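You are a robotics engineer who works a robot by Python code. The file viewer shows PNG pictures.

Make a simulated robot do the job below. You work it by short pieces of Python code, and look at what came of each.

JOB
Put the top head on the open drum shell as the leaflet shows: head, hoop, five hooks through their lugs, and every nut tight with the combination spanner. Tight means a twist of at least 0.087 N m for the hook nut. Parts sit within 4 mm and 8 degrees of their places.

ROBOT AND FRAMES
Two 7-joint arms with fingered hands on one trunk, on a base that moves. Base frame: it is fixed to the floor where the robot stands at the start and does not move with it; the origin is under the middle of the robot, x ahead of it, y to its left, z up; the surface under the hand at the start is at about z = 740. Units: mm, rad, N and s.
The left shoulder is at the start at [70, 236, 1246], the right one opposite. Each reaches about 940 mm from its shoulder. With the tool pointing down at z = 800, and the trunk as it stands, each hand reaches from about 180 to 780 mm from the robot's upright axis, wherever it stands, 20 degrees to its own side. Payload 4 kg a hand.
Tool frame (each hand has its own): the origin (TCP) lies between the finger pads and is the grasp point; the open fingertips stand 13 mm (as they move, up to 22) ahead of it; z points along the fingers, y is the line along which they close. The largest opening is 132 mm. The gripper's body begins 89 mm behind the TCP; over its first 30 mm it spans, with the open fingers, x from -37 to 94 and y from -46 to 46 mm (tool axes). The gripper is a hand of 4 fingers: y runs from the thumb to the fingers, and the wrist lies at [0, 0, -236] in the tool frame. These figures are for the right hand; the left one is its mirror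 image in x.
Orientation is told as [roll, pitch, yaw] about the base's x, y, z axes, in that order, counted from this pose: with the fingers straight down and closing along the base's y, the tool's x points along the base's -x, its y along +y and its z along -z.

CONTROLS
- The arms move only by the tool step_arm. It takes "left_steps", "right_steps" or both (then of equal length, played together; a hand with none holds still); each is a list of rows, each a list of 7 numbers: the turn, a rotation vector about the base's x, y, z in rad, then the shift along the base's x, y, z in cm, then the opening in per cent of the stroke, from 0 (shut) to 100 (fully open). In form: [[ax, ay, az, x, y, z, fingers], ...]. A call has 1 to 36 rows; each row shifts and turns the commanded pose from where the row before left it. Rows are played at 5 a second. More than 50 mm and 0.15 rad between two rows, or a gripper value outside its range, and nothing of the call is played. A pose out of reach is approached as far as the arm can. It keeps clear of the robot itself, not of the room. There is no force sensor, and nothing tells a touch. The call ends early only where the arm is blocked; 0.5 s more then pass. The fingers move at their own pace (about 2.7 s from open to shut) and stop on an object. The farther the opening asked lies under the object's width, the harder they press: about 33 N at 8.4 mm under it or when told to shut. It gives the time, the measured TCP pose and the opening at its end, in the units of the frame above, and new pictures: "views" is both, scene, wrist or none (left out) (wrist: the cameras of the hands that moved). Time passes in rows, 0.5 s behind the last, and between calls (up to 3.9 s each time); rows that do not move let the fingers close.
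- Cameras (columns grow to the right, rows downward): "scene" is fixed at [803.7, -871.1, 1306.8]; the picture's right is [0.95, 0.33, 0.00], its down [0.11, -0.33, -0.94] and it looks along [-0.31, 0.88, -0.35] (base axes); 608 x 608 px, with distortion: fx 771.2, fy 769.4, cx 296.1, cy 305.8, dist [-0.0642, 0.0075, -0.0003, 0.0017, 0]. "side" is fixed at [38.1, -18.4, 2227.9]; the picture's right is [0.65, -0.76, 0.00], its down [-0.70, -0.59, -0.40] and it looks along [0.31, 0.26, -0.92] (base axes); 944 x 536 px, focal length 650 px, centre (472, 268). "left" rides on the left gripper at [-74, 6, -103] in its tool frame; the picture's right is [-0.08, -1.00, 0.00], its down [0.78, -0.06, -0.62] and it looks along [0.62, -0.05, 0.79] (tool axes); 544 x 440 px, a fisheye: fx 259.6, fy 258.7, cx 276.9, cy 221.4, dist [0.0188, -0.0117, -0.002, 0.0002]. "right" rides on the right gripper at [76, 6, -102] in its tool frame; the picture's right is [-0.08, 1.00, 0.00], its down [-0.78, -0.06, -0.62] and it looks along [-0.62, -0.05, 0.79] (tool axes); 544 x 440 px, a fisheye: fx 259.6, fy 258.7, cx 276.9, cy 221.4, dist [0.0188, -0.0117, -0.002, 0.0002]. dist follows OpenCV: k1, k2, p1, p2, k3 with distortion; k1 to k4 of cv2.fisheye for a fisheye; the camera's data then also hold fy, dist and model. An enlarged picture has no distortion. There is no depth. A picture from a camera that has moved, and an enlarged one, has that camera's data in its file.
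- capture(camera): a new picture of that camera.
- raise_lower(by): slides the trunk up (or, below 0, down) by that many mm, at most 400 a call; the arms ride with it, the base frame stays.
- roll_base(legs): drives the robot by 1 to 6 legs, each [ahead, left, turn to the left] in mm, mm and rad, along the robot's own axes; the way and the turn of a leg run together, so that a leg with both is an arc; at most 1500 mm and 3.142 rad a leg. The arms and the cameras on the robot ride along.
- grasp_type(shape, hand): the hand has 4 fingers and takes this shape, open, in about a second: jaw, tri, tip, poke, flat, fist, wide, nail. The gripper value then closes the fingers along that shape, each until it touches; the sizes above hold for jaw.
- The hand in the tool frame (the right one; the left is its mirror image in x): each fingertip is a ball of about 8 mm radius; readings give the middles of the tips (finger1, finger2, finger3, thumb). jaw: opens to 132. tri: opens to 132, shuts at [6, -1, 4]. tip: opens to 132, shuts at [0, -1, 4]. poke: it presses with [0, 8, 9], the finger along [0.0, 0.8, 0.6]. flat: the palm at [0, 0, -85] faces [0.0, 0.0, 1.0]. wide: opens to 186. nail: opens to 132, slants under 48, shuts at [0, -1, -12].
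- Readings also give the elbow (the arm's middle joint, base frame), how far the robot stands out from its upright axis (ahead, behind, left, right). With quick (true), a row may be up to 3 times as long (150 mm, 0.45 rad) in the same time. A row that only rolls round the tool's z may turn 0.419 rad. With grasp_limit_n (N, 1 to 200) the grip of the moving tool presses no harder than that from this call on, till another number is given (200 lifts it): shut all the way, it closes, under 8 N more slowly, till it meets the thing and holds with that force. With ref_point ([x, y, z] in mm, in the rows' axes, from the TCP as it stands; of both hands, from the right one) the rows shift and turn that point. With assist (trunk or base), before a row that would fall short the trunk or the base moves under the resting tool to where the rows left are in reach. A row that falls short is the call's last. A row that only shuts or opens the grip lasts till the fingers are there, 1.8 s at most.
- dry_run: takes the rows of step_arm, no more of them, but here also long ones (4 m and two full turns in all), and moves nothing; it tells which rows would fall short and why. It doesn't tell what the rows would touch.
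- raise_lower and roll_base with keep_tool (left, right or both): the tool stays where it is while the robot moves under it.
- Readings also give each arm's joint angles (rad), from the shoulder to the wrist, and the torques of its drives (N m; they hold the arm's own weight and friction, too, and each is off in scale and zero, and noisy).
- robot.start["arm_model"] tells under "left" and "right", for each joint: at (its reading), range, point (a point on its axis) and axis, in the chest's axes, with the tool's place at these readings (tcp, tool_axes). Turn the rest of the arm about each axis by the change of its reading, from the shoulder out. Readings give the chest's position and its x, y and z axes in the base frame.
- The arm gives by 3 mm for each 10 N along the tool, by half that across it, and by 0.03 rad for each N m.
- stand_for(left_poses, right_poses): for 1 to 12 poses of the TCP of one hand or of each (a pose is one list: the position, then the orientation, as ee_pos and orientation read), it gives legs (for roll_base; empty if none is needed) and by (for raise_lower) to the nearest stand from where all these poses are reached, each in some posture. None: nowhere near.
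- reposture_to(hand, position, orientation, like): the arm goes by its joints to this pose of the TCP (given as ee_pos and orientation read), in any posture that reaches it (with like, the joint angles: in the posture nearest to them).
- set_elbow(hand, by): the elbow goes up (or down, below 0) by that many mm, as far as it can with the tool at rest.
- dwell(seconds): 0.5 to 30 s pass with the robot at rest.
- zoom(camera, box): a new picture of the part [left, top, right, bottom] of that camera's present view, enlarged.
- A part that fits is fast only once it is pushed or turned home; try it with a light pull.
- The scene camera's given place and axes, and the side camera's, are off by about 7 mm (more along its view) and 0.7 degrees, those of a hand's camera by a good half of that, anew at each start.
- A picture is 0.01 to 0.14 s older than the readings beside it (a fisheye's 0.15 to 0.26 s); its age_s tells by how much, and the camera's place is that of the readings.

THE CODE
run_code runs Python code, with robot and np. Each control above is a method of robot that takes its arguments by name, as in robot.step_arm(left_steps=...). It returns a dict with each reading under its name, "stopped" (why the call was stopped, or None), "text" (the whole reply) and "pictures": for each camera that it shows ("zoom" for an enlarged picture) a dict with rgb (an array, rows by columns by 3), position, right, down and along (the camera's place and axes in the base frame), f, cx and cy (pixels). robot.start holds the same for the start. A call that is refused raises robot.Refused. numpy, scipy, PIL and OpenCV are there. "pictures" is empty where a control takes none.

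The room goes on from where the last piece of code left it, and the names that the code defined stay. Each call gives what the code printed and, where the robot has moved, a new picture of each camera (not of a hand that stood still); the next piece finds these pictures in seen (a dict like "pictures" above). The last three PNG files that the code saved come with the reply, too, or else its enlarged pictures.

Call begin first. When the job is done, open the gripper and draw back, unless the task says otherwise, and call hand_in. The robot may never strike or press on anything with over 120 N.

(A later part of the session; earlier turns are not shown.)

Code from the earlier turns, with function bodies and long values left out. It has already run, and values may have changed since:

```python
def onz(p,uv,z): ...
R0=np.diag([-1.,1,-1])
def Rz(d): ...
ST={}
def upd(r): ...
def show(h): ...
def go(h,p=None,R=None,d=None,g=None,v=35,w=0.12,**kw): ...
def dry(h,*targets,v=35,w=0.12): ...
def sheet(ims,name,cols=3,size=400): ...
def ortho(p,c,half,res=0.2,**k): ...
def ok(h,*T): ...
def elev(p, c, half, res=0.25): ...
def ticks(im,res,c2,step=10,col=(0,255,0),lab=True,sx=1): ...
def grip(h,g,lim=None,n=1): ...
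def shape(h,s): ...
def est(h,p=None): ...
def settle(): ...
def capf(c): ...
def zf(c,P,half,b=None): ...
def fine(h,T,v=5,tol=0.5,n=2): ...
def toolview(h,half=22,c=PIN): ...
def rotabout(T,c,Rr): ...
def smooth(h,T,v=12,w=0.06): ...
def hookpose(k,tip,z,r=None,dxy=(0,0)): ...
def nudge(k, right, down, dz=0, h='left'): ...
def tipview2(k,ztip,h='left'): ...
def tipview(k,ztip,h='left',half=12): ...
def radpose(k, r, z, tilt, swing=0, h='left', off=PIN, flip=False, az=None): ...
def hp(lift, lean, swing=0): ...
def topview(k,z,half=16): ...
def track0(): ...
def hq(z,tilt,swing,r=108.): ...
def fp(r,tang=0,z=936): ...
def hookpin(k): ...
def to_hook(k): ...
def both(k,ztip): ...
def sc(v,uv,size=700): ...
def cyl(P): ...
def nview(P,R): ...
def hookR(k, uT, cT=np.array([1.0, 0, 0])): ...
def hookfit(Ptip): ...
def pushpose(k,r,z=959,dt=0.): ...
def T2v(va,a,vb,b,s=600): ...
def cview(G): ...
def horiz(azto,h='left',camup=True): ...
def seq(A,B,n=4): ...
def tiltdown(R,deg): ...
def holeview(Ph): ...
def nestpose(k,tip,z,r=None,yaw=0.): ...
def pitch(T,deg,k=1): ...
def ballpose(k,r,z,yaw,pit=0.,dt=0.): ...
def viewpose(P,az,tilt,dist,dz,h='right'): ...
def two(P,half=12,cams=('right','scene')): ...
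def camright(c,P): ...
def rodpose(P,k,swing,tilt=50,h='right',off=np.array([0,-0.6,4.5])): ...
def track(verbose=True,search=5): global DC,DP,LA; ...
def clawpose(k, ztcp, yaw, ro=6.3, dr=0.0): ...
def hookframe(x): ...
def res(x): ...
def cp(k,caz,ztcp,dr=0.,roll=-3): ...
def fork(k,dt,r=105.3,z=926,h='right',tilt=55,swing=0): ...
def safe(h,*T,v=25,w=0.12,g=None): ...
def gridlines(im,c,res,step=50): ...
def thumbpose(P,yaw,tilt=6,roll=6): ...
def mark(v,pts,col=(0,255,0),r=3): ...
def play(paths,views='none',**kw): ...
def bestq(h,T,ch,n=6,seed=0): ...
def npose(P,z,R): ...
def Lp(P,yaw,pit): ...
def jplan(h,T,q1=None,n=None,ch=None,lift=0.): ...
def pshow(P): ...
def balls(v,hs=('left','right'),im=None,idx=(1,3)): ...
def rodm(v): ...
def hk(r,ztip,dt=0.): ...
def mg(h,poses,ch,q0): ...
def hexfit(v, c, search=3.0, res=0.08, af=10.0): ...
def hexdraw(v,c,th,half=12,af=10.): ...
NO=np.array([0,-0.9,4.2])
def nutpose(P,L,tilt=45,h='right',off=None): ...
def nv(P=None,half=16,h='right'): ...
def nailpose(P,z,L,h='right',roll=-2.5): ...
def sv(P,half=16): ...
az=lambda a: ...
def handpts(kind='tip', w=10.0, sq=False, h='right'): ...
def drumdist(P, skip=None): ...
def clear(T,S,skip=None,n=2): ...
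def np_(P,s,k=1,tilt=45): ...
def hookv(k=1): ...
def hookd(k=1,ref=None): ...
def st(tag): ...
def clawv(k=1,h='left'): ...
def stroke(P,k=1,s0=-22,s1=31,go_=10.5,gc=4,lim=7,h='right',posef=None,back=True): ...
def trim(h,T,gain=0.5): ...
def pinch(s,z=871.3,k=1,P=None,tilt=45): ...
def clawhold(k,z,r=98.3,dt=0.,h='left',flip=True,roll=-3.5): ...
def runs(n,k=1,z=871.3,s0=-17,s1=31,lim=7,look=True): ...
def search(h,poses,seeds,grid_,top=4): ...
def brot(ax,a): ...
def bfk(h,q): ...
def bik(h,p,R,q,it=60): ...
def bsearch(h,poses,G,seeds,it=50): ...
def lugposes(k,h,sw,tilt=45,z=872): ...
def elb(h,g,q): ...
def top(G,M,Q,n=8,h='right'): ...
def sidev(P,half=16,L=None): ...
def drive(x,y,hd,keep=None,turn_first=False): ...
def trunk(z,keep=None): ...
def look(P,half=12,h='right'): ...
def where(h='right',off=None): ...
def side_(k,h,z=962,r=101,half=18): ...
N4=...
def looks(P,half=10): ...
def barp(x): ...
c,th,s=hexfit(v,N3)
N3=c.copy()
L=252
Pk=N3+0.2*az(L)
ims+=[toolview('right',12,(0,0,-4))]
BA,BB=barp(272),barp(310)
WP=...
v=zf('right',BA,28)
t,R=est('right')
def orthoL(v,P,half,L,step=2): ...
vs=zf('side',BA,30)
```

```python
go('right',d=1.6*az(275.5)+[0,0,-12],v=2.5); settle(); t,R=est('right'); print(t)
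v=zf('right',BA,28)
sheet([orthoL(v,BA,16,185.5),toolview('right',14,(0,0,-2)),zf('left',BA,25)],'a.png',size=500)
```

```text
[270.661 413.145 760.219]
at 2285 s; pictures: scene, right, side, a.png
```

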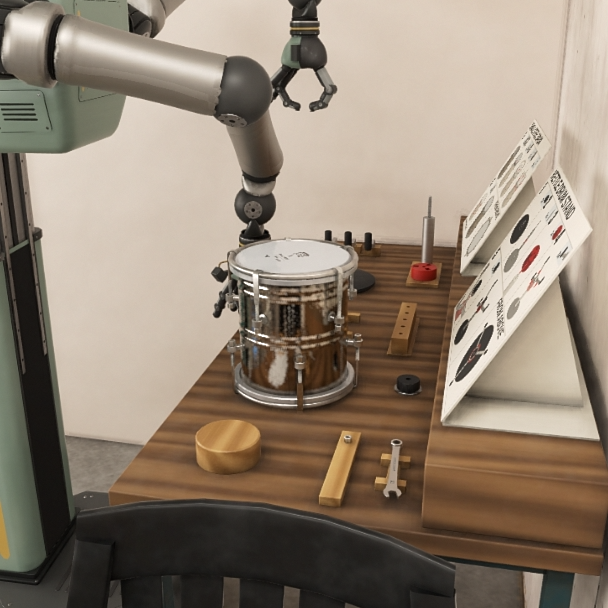

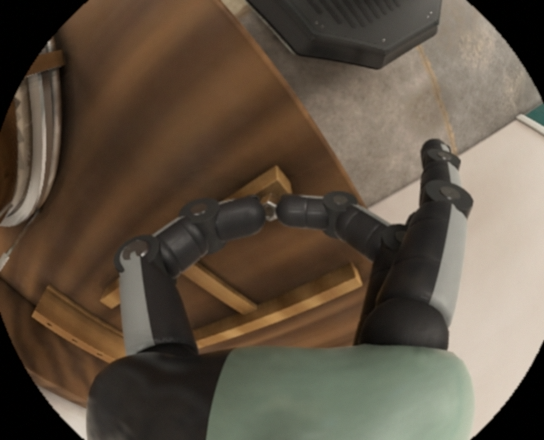

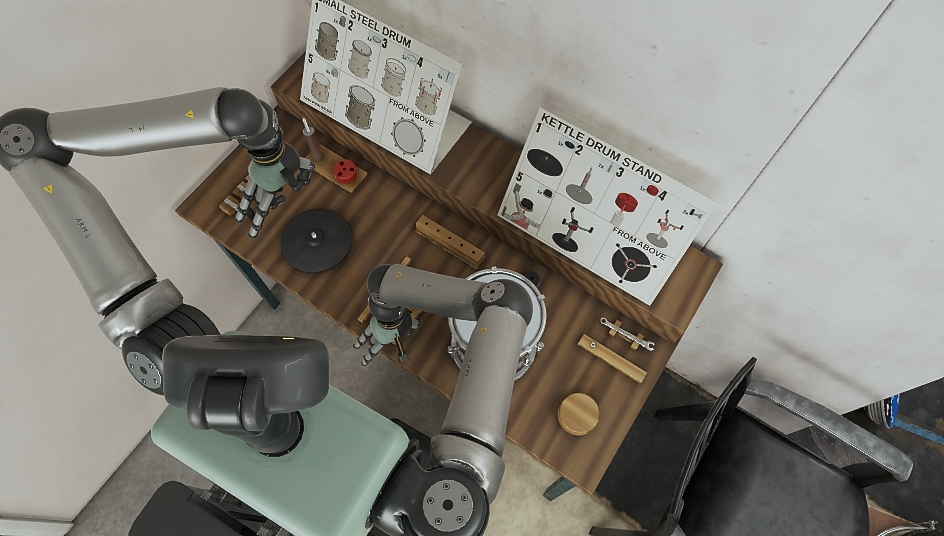

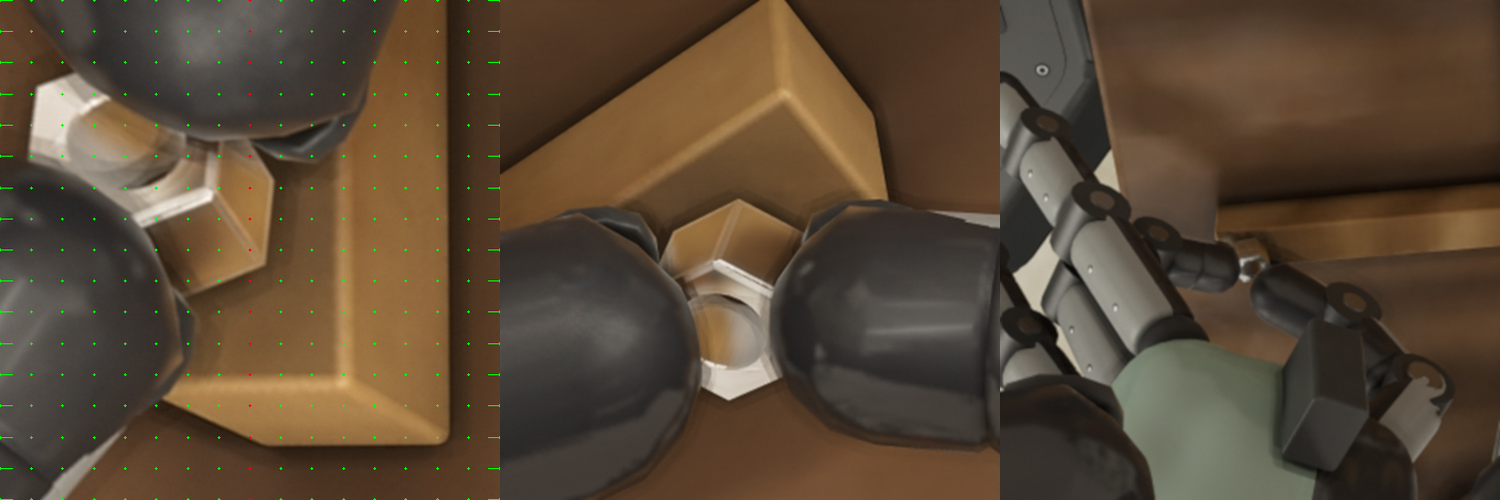

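```python
go('right',d=0.6*az(275.5)+[0,0,-3.0],v=0.8); settle(); print(est('right')[0]); ims=[toolview('right',14,(0,0,-2))]
grip('right',10,n=3); settle(); ims+=[toolview('right',14,(0,0,-2))]
go('right',d=[0,0,8],v=2); go('right',d=[0,0,22],v=6)
v=zf('right',BA+[0,0,8],18); c,th,s=hexfit(v,BA+[0,0,8],search=4); print(c,th,s); NA=c.copy()
ims+=[orthoL(v,BA,16,185.5),hexdraw(v,c,th)]
sheet(ims,'a.png',cols=2,size=450)
```

```text
[271.683 412.813 758.122]
[272.8   415.479 764.   ] 36.0 5.329861952192377
at 2292 s; pictures: scene, right, side, a.png
```

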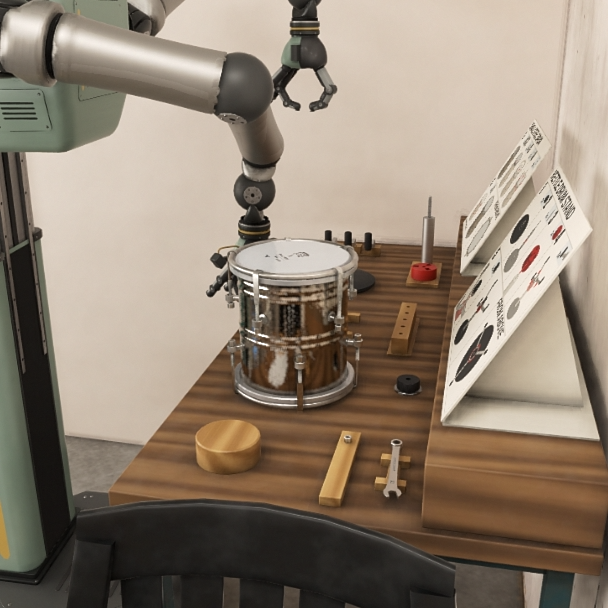

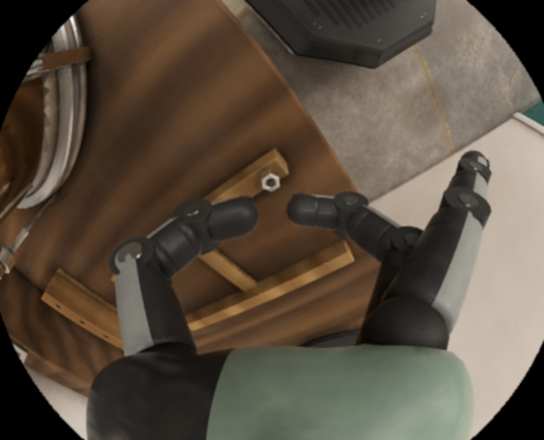

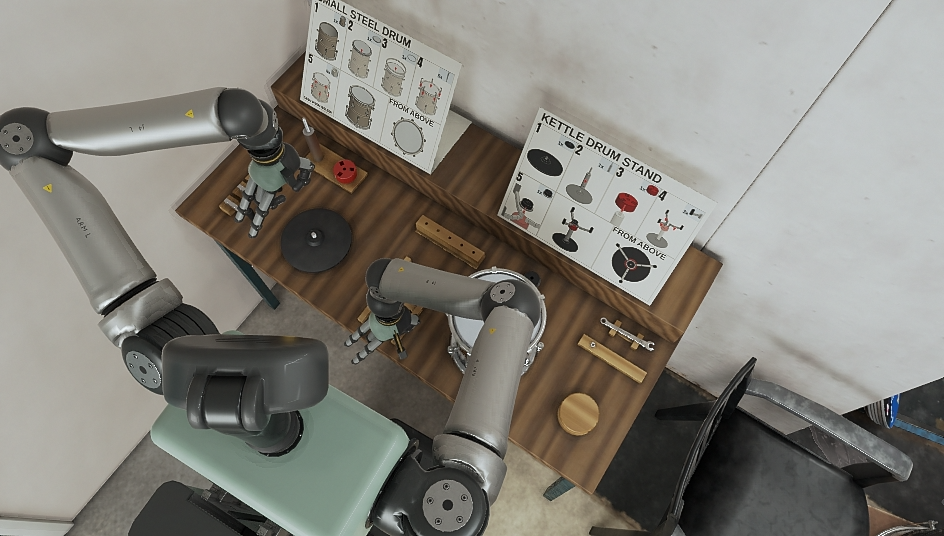

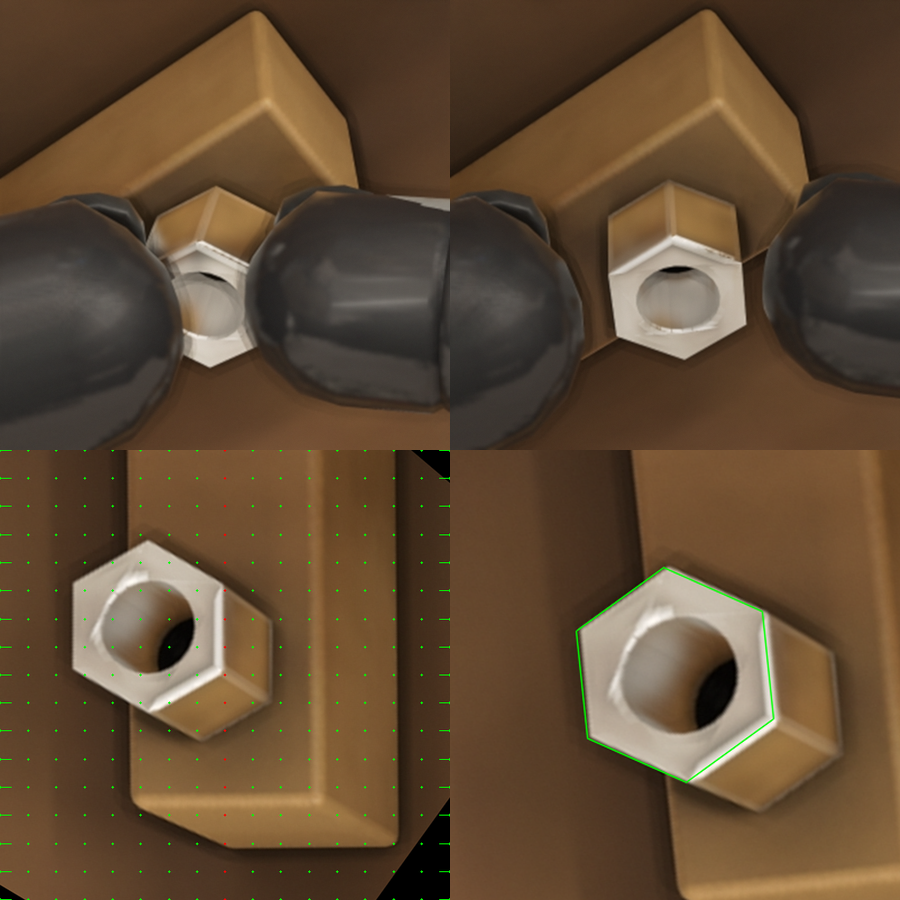

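```python
WB=[nailpose(BB,860,245.5),nailpose(BB+[0,10,0],1000,245.5),nailpose([400,240],1005,246),nailpose([530,60],1000,248),nailpose(N4,880,254),nailpose(N4,785,256)]
safe('right',*WB,v=28); print(fine('right',WB[-1]))
v=zf('right',N4,18); c,th,s=hexfit(v,N4); print(c,th,s)
sheet([hexdraw(v,c,th),sv(N4,16)],'a.png',cols=2)
```

```text
[ 0.248 -0.3   -0.293]
[561.5   45.92 762.8 ] 46.0 5.117679423734128
at 2304 s; pictures: scene, right, side, a.png
```

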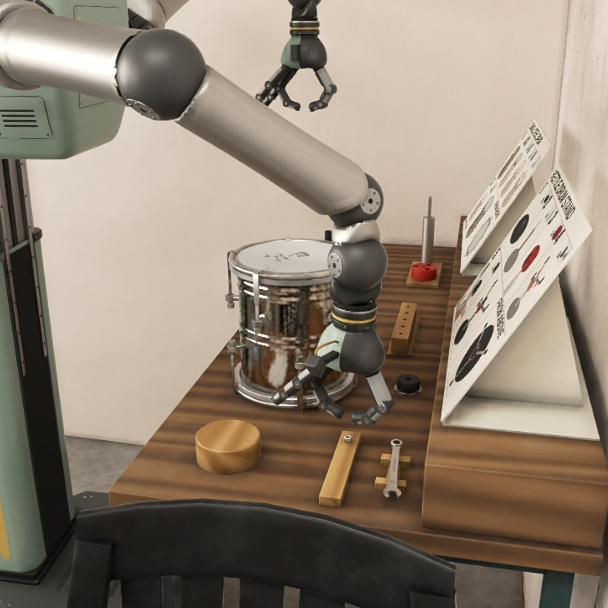

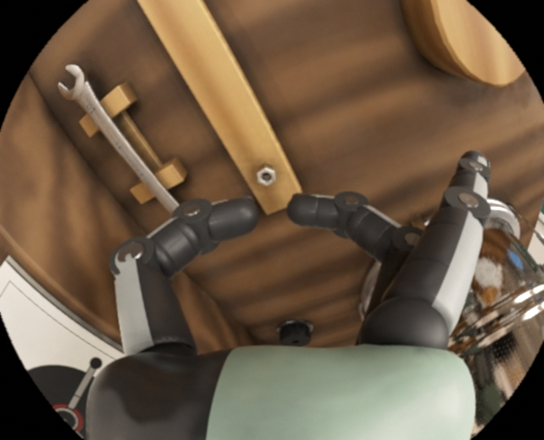

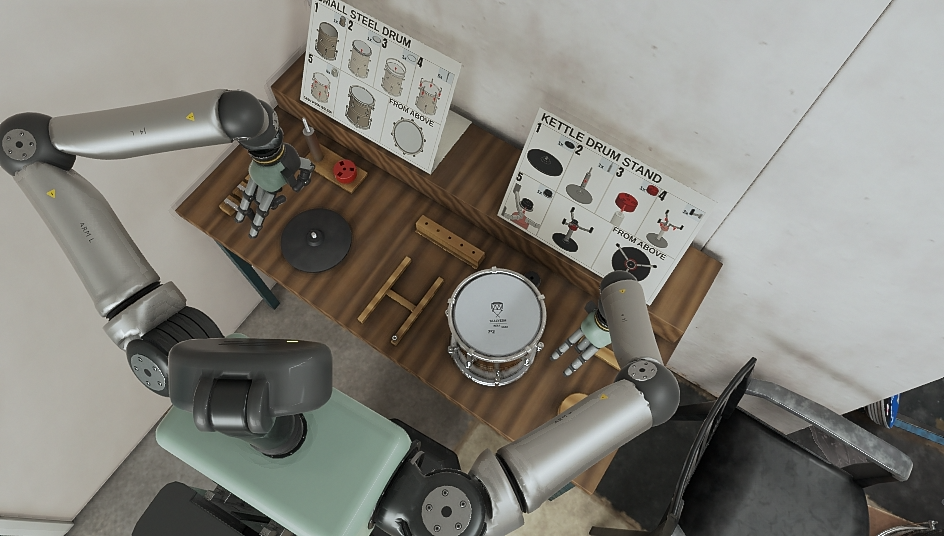

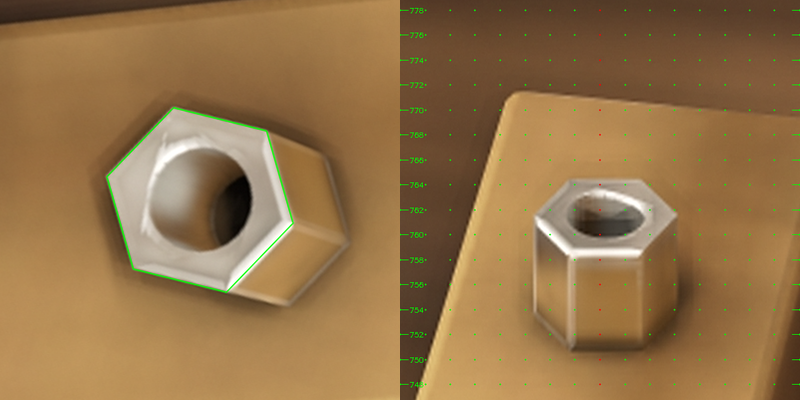

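```python
N4=c.copy(); L=256; Pk=N4+0.2*az(L)
print(fine('right',nailpose(Pk,759,L),v=6)); ims=[toolview('right',20,(0,0,3))]
go('right',*nailpose(Pk,752.8,L),v=2); settle(); print(est('right')[0].round(1))
ims+=[toolview('right',20,(0,0,3))]
grip('right',0,lim=5,n=3); settle(); ims+=[toolview('right',20,(0,0,0))]
go('right',d=[0,0,10],v=2); go('right',d=[0,-15,8],v=7); settle(); print(ST['right_fingertips'],ST['right_grip_width'])
ims+=[toolview('right',12,(0,0,-4))]
for d in ([0,-25,0],[0,25,0]): go('right',d=d,v=25)
upd(robot.dwell(seconds=2)); t,R=est('right'); ims+=[toolview('right',12,(0,0,-4)),sv(t+[0,0,4],14)]; print(t)
sheet(ims,'a.png',size=450)
```

```text
[ 0.582 -0.176 -0.154]
[560.   45.  752.1]
[[22.6, 85.4, 0.1], [-0.5, 9.3, -10.9], [-22.9, 81.7, 2.1], [-0.1, -13.5, -13.3]] 4.5
[559.644  31.222 770.046]
at 2318 s; pictures: scene, right, side, a.png
```

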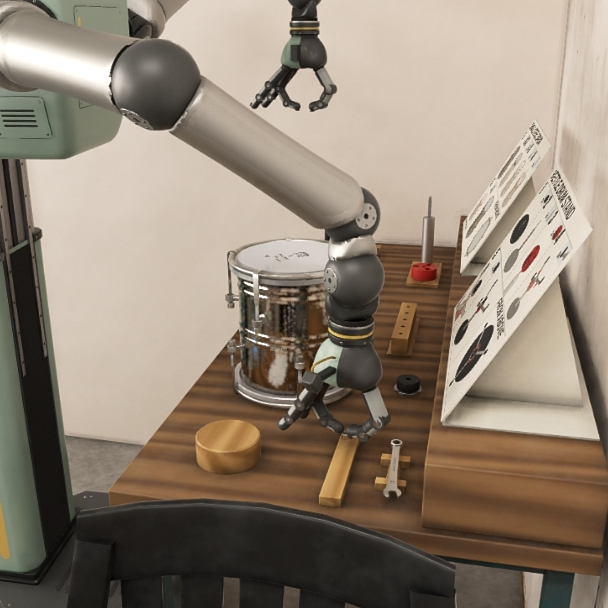

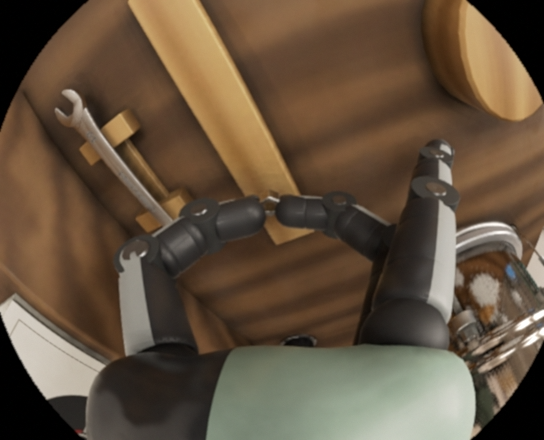

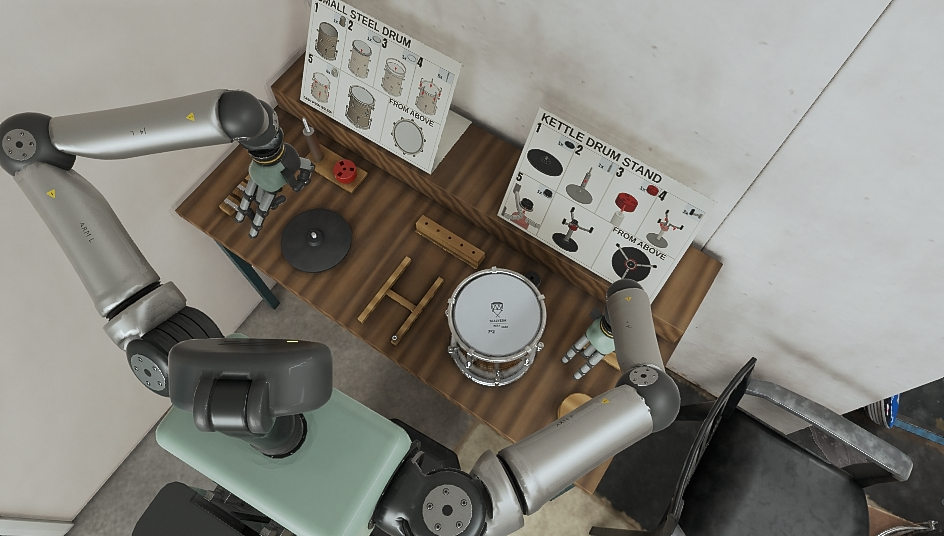

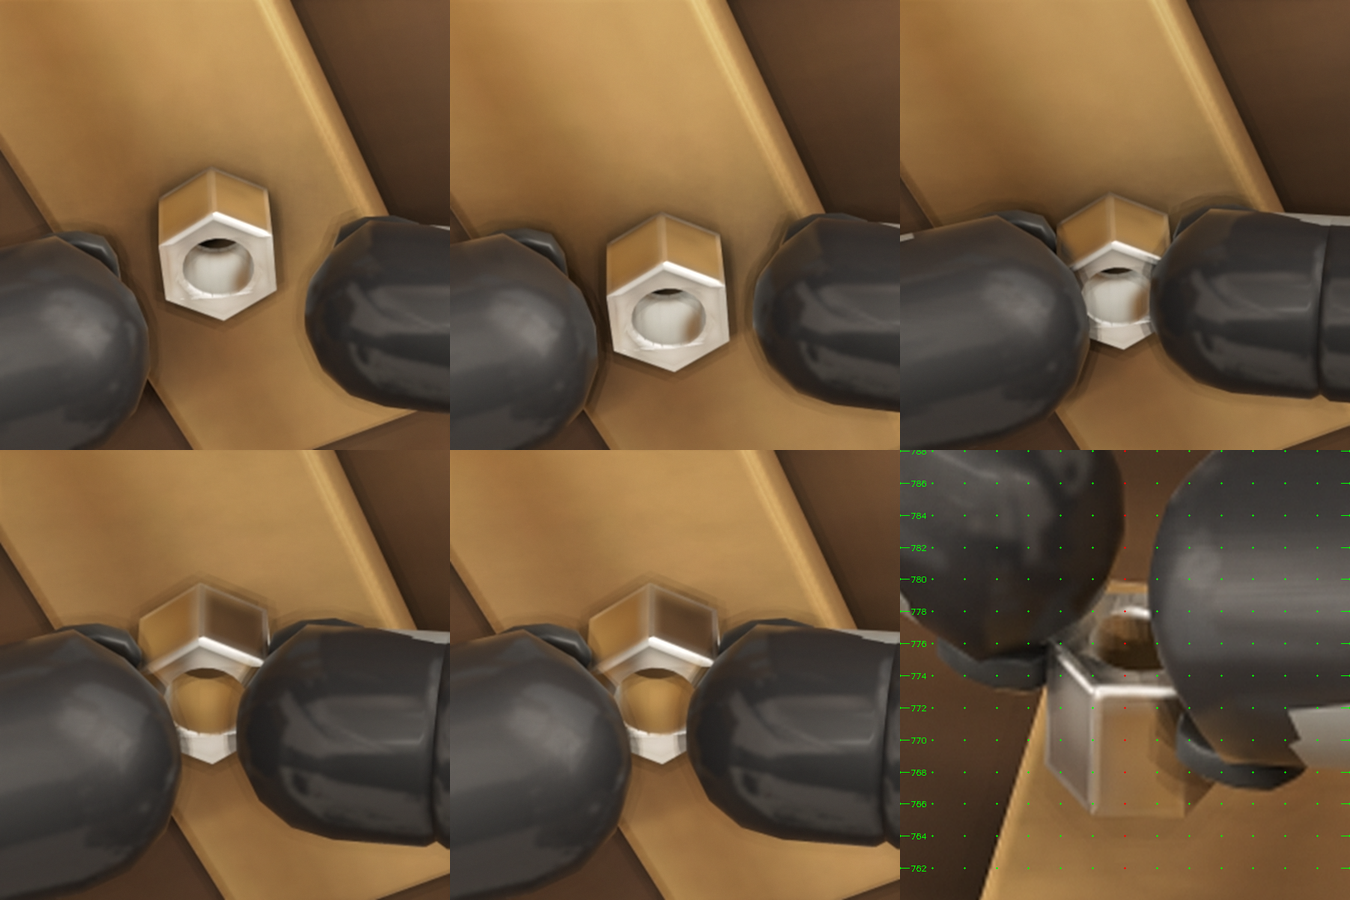

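```python
WP=[nailpose([555,25],880,252),nailpose([520,70],1000,246),nailpose([400,240],1005,246),nailpose(BB+[0,10,0],1000,245.5),nailpose(BB,840,245.5),nailpose(NA,790,246)]
assert ok('right',*WP)
for T in WP: smooth('right',T,v=22)
print(fine('right',nailpose(NA,786,246),v=4))
v=zf('right',NA,18); c,th,s=hexfit(v,NA); print(c,th,s,NA)
ims=[hexdraw(v,c,th)]; NA=(NA+c)/2
print(fine('right',nailpose(NA,770,246),v=3)); print(est('right')[0])
ims+=[toolview('right',16,(0,0,0)),zf('left',NA,16)]
sheet(ims,'a.png',size=500)
```

```text
[-0.064 -0.199 -0.081]
[273.24  415.759 764.   ] 36.0 5.486300719413289 [272.8   415.479 764.   ]
[0.316 0.061 0.069]
[272.121 416.221 770.069]
at 2341 s; pictures: scene, right, side, a.png
```

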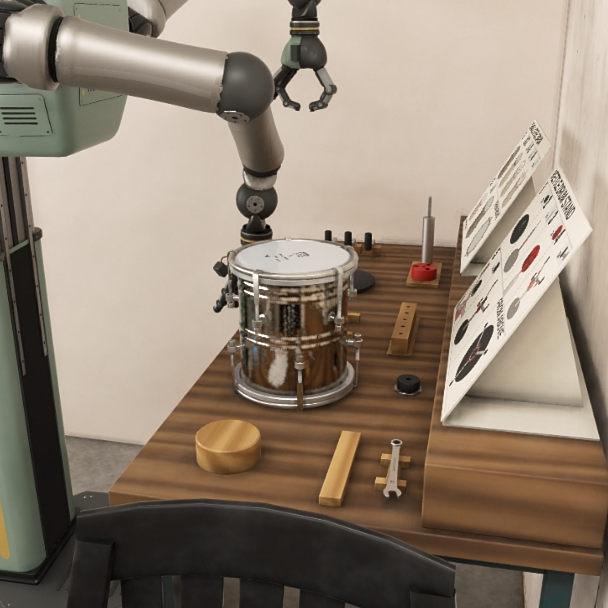

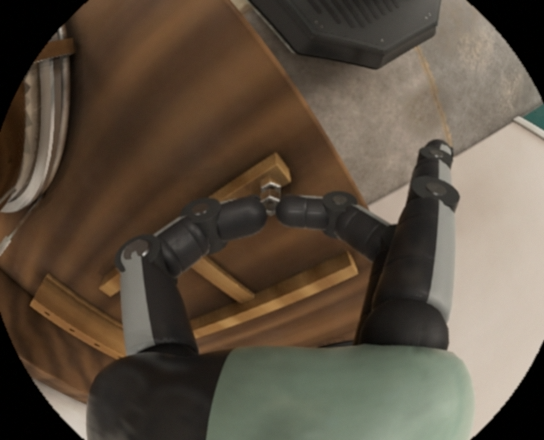

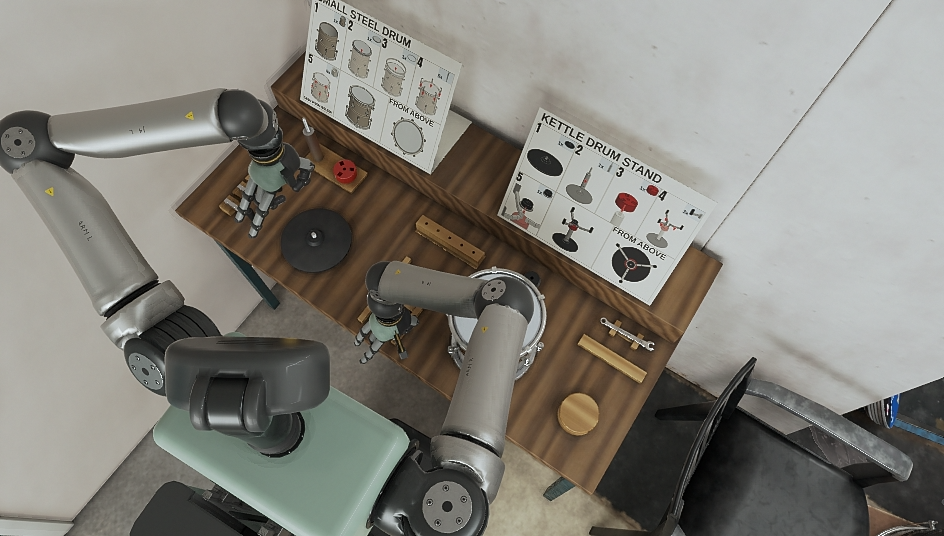

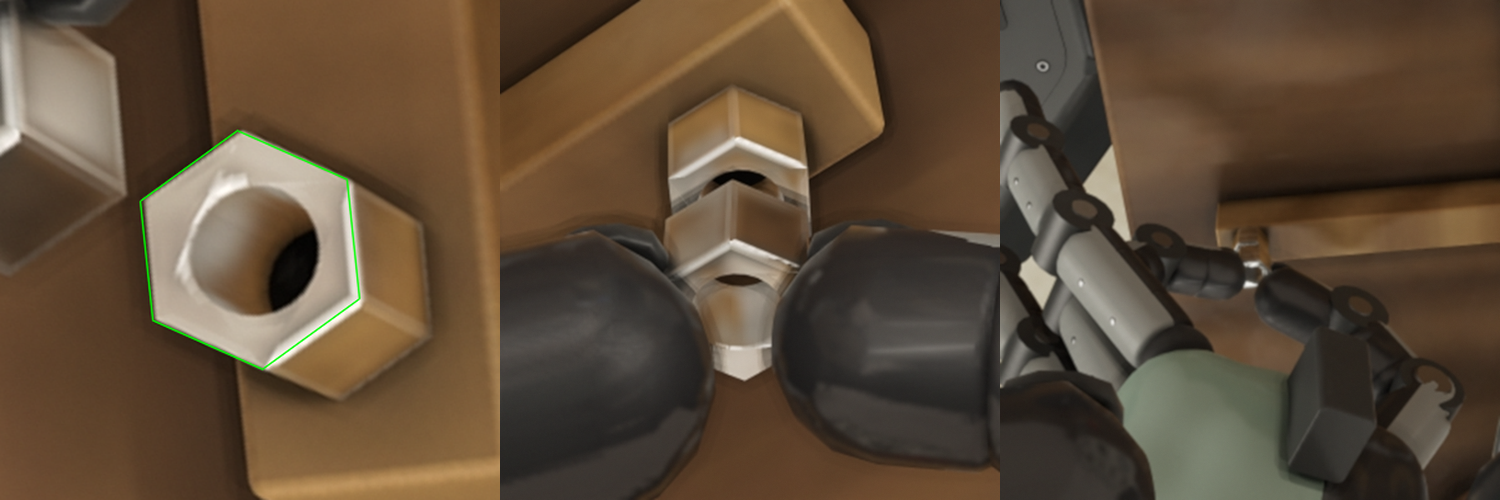

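```python
go('right',d=-0.5*az(66)+0.5*az(156)+[0,0,-3.6],v=0.9); settle(); print(est('right')[0])
sheet([toolview('right',16,(0,0,0)),zf('left',NA,12)],'a.png',cols=2,size=600)
```

```text
[270.771 415.371 768.469]
at 2342 s; pictures: scene, side, a.png
```

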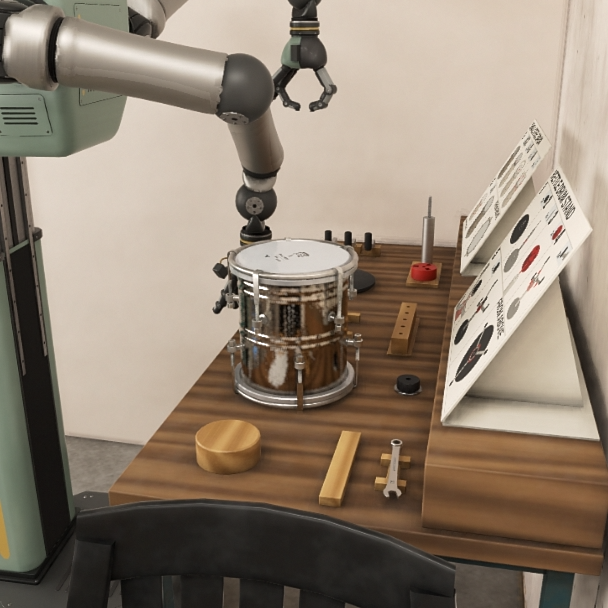

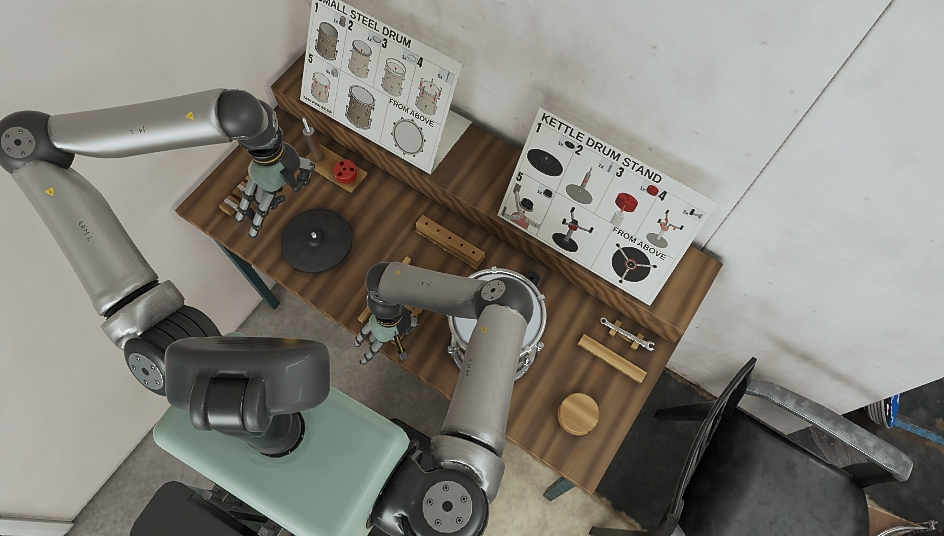

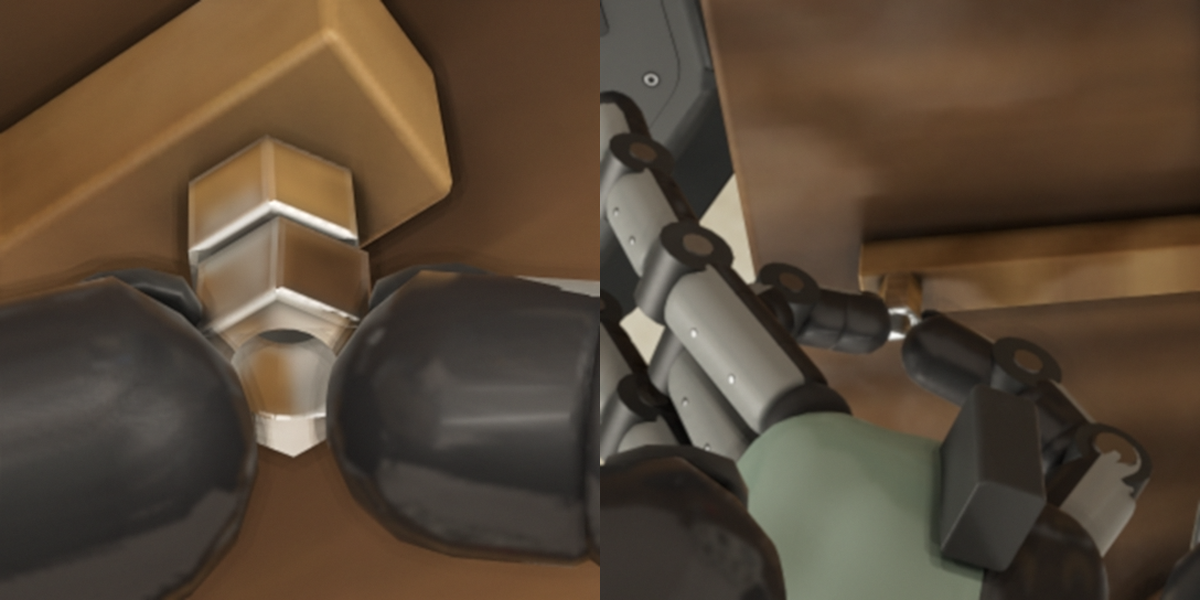

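```python
go('right',d=0.4*az(66)-0.2*az(156)+[0,0,-1.2],v=0.5); settle(); print(est('right')[0])
vl=zf('left',NA,12)
sheet([toolview('right',16,(0,0,0)),ticks(elev(vl,NA,18,0.06),0.06,764,2)],'a.png',cols=2,size=600); print(vl['position'])
```

```text
[271.758 417.584 766.106]
[ 293.708  735.501 1235.41 ]
at 2344 s; pictures: scene, side, a.png
```

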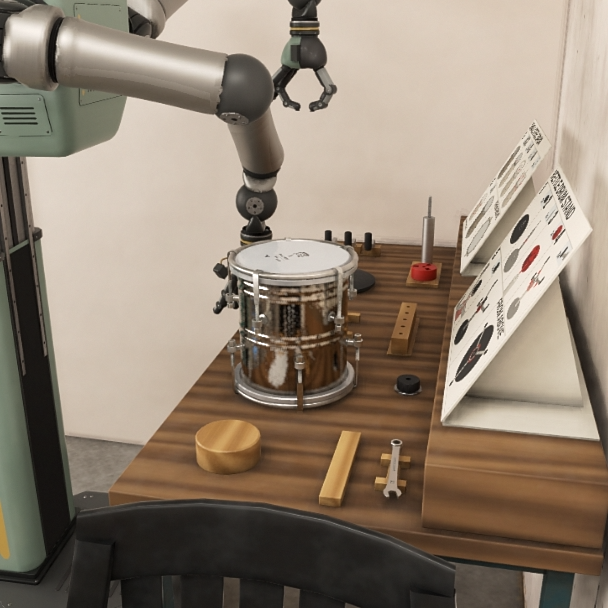

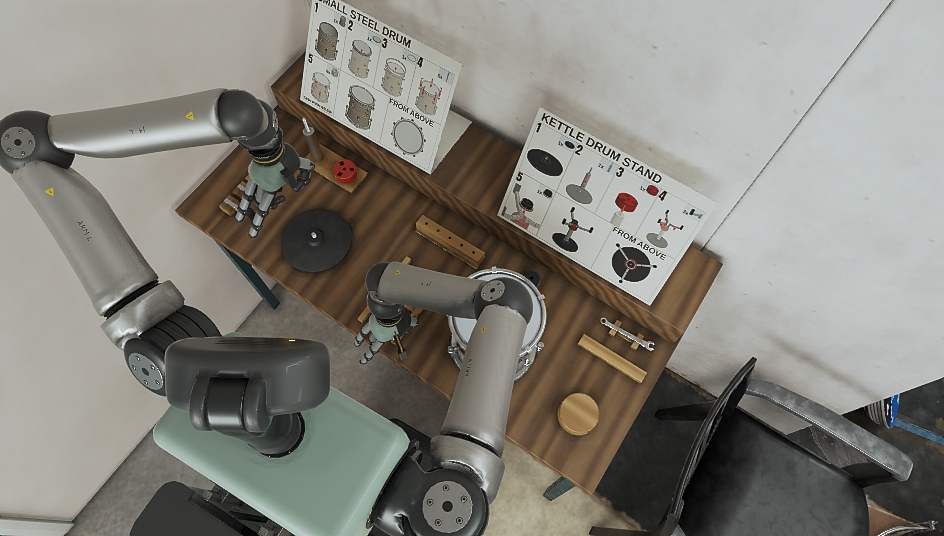

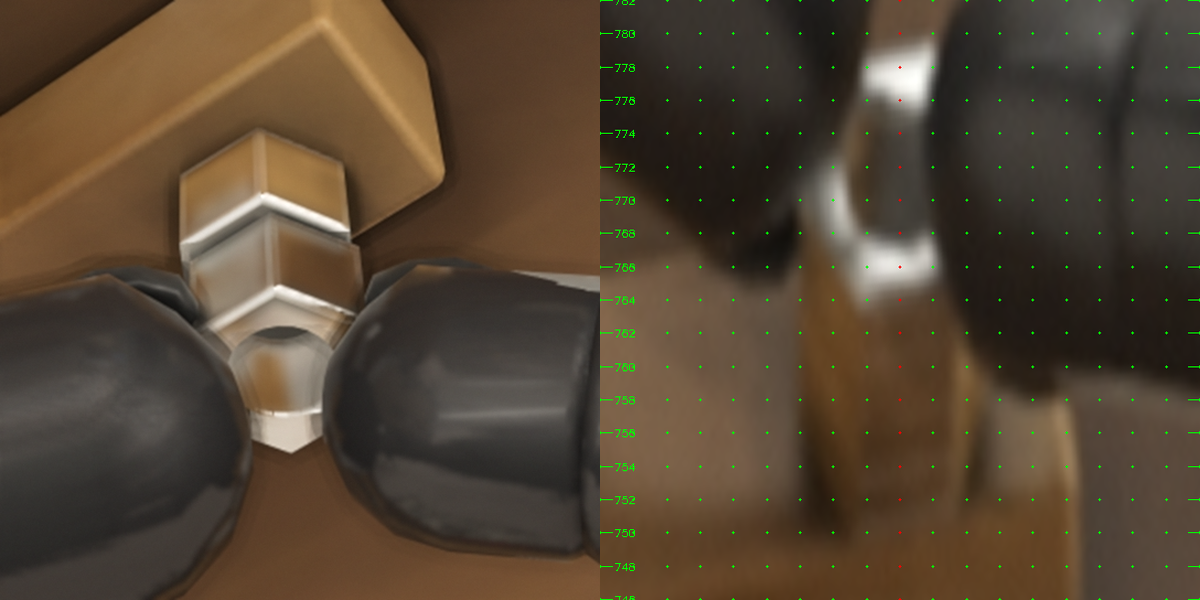

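```python
go('right',d=-0.5*az(66),v=0.5)
grip('right',10,n=3); settle(); ims=[toolview('right',16,(0,0,0))]
go('right',d=[0,0,8],v=2); go('right',d=[0,0,22],v=6)
v=zf('right',NA+[0,0,8],18); c,th,s=hexfit(v,NA+[0,0,8]); print(c,th,s); NB=c.copy()
ims+=[hexdraw(v,c,th)]
sheet(ims,'a.png',cols=2,size=450)
```

```text
[273.78  417.339 772.   ] 36.0 4.769117002379671
at 2349 s; pictures: scene, right, side, a.png
```

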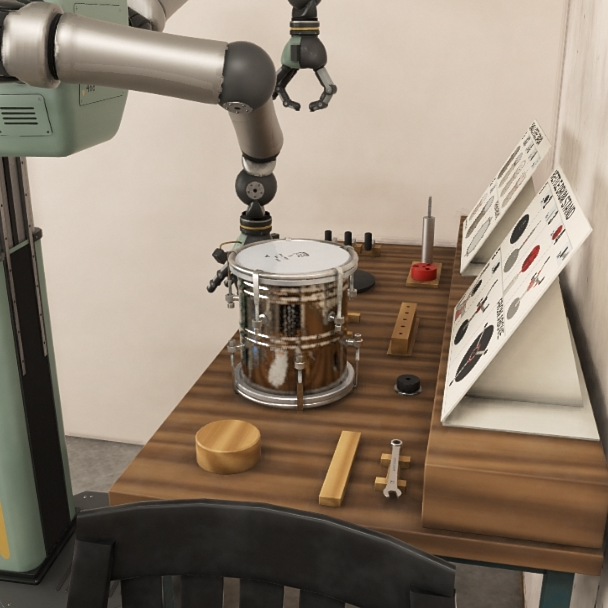

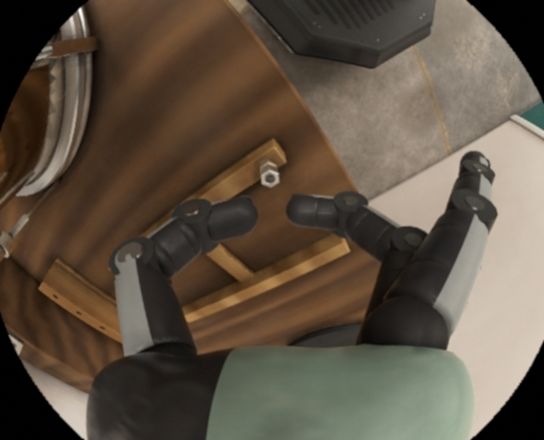

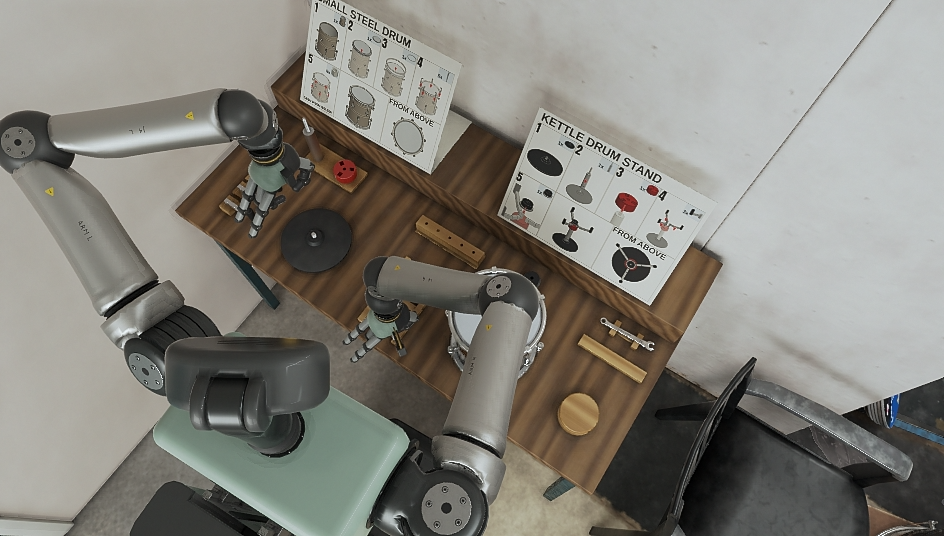

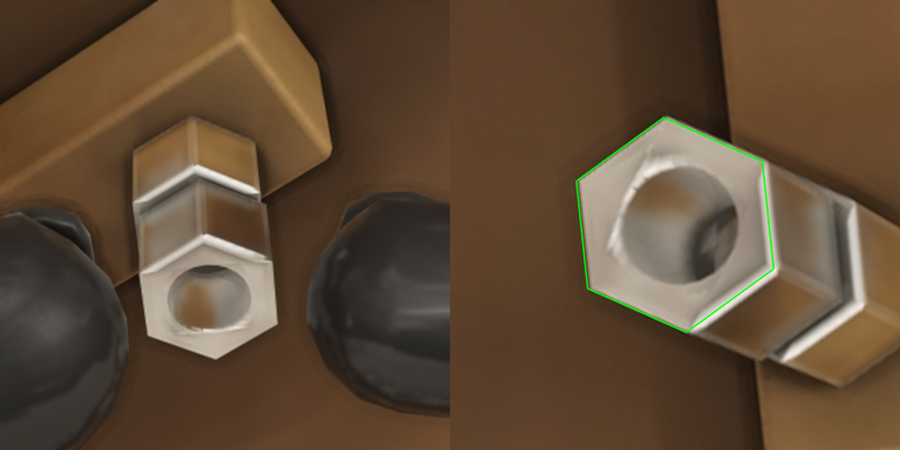

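```python
safe('right',nailpose(BB,860,245.5),nailpose(BB+[0,0,0],1020,245.5),(np.array([400,120,1050.]),Rz(80)@R0),v=28)
drive(-260,250,15); trunk(1345); show('left'); show('right')
shape('left','tip'); grip('left',12,lim=3,n=2)
NSL=np.array([273.3,416.6,764.])
WL=[nutpose([220,560,1050.],125,10,'left'),nutpose([255,470,950.],160,30,'left'),nutpose(NSL+[0,0,90],185.5,45,'left'),nutpose(NSL+[0,0,25],185.5,45,'left')]
print(dry('left',*WL))
```

```text
base None [-266.1, 252.7, 0.265] [-261.7, 252.6, 1301.5] {}
trunk None [-261.9, 253.0, 1342.8]
left pos [  61.7  685.1 1181.1] ori [ 0.229  0.    89.84 ] w 19.2 err [-0.022  0.383 -0.406] [0. 0. 0.] q [ 2.576  0.99  -2.334  2.128 -1.429  0.485 -0.867]
right pos [ 211.   160.3 1093.5] ori [ 0.401 -0.229 84.569] w 13.0 err [-0.496 -0.054 -0.073] [0. 0. 0.] q [ 2.145  0.78  -2.07   2.189 -1.271  0.281  0.14 ]
every row is in reach
left fingertips at the last pose, as now bent (base frame): [[257.0, 313.0, 782.0], [276.0, 401.0, 788.0], [289.0, 316.0, 815.0], [271.0, 433.0, 789.0]]
at 2364 s; pictures: scene, right, left, side
```

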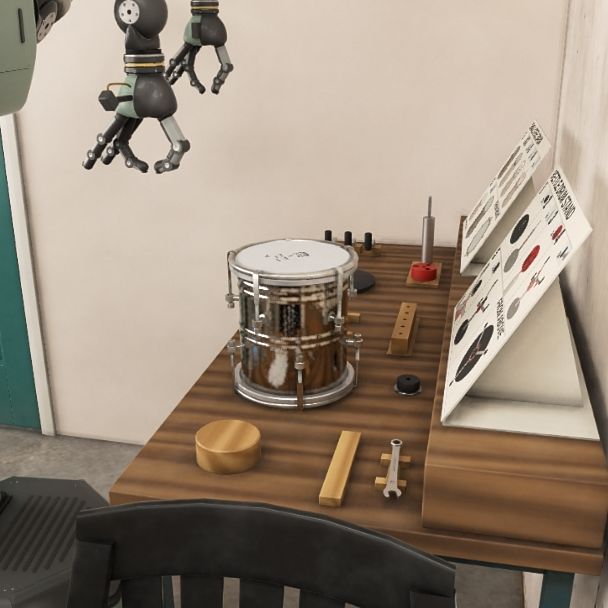

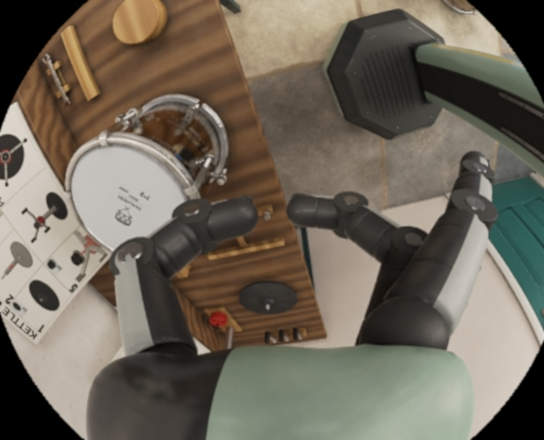

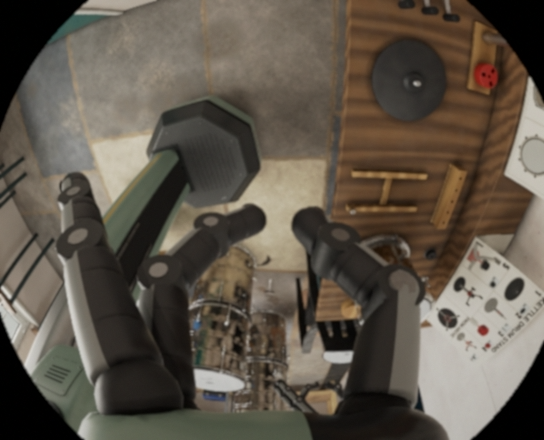

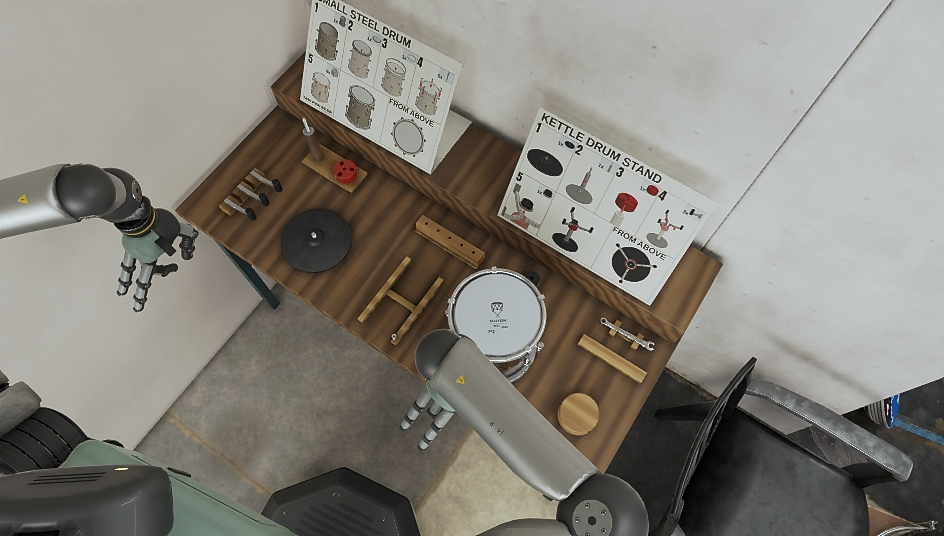

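```python
b=capf('side'); print(onz(b,[[135,443],[200,378],[270,305]],0).round(0),ST['left_elbow'] if 'left_elbow' in ST else [k for k in ST])
safe('left',*WL,v=22,w=0.1); show('left')
print(fine('left',nutpose(NSL+[0,0,14],185.5,45,'left'),v=4)); print(where('left',NO).round(1),ST['left_fingertips'])
sheet([nv(NSL+[0,0,8],14,'left'),sidev(NSL+[0,0,8],20,185.5)[1],zf('right',NSL+[0,0,8],20)],'a.png',cols=3,size=500)
```

```text
[[-441. 1059.    0.]
 [-154. 1064.    0.]
 [ 190. 1077.    0.]] [-206.1, 794.8, 1509.0]
left pos [271.5 413.8 792.3] ori [  -0.172   44.748 -174.466] w 15.7 err [ 1.07  -1.619  0.33 ] [0.097 0.263 0.156] q [ 1.241  0.248 -2.248  1.592 -0.26  -1.004  0.789]
[-0.466  0.398  0.341]
[272.8 417.  778.4] [[-23.5, 102.1, -11.8], [-0.3, 15.6, 4.9], [23.4, 102.2, -11.5], [-0.5, -17.7, 3.2]]
at 2377 s; pictures: scene, left, side, a.png
```

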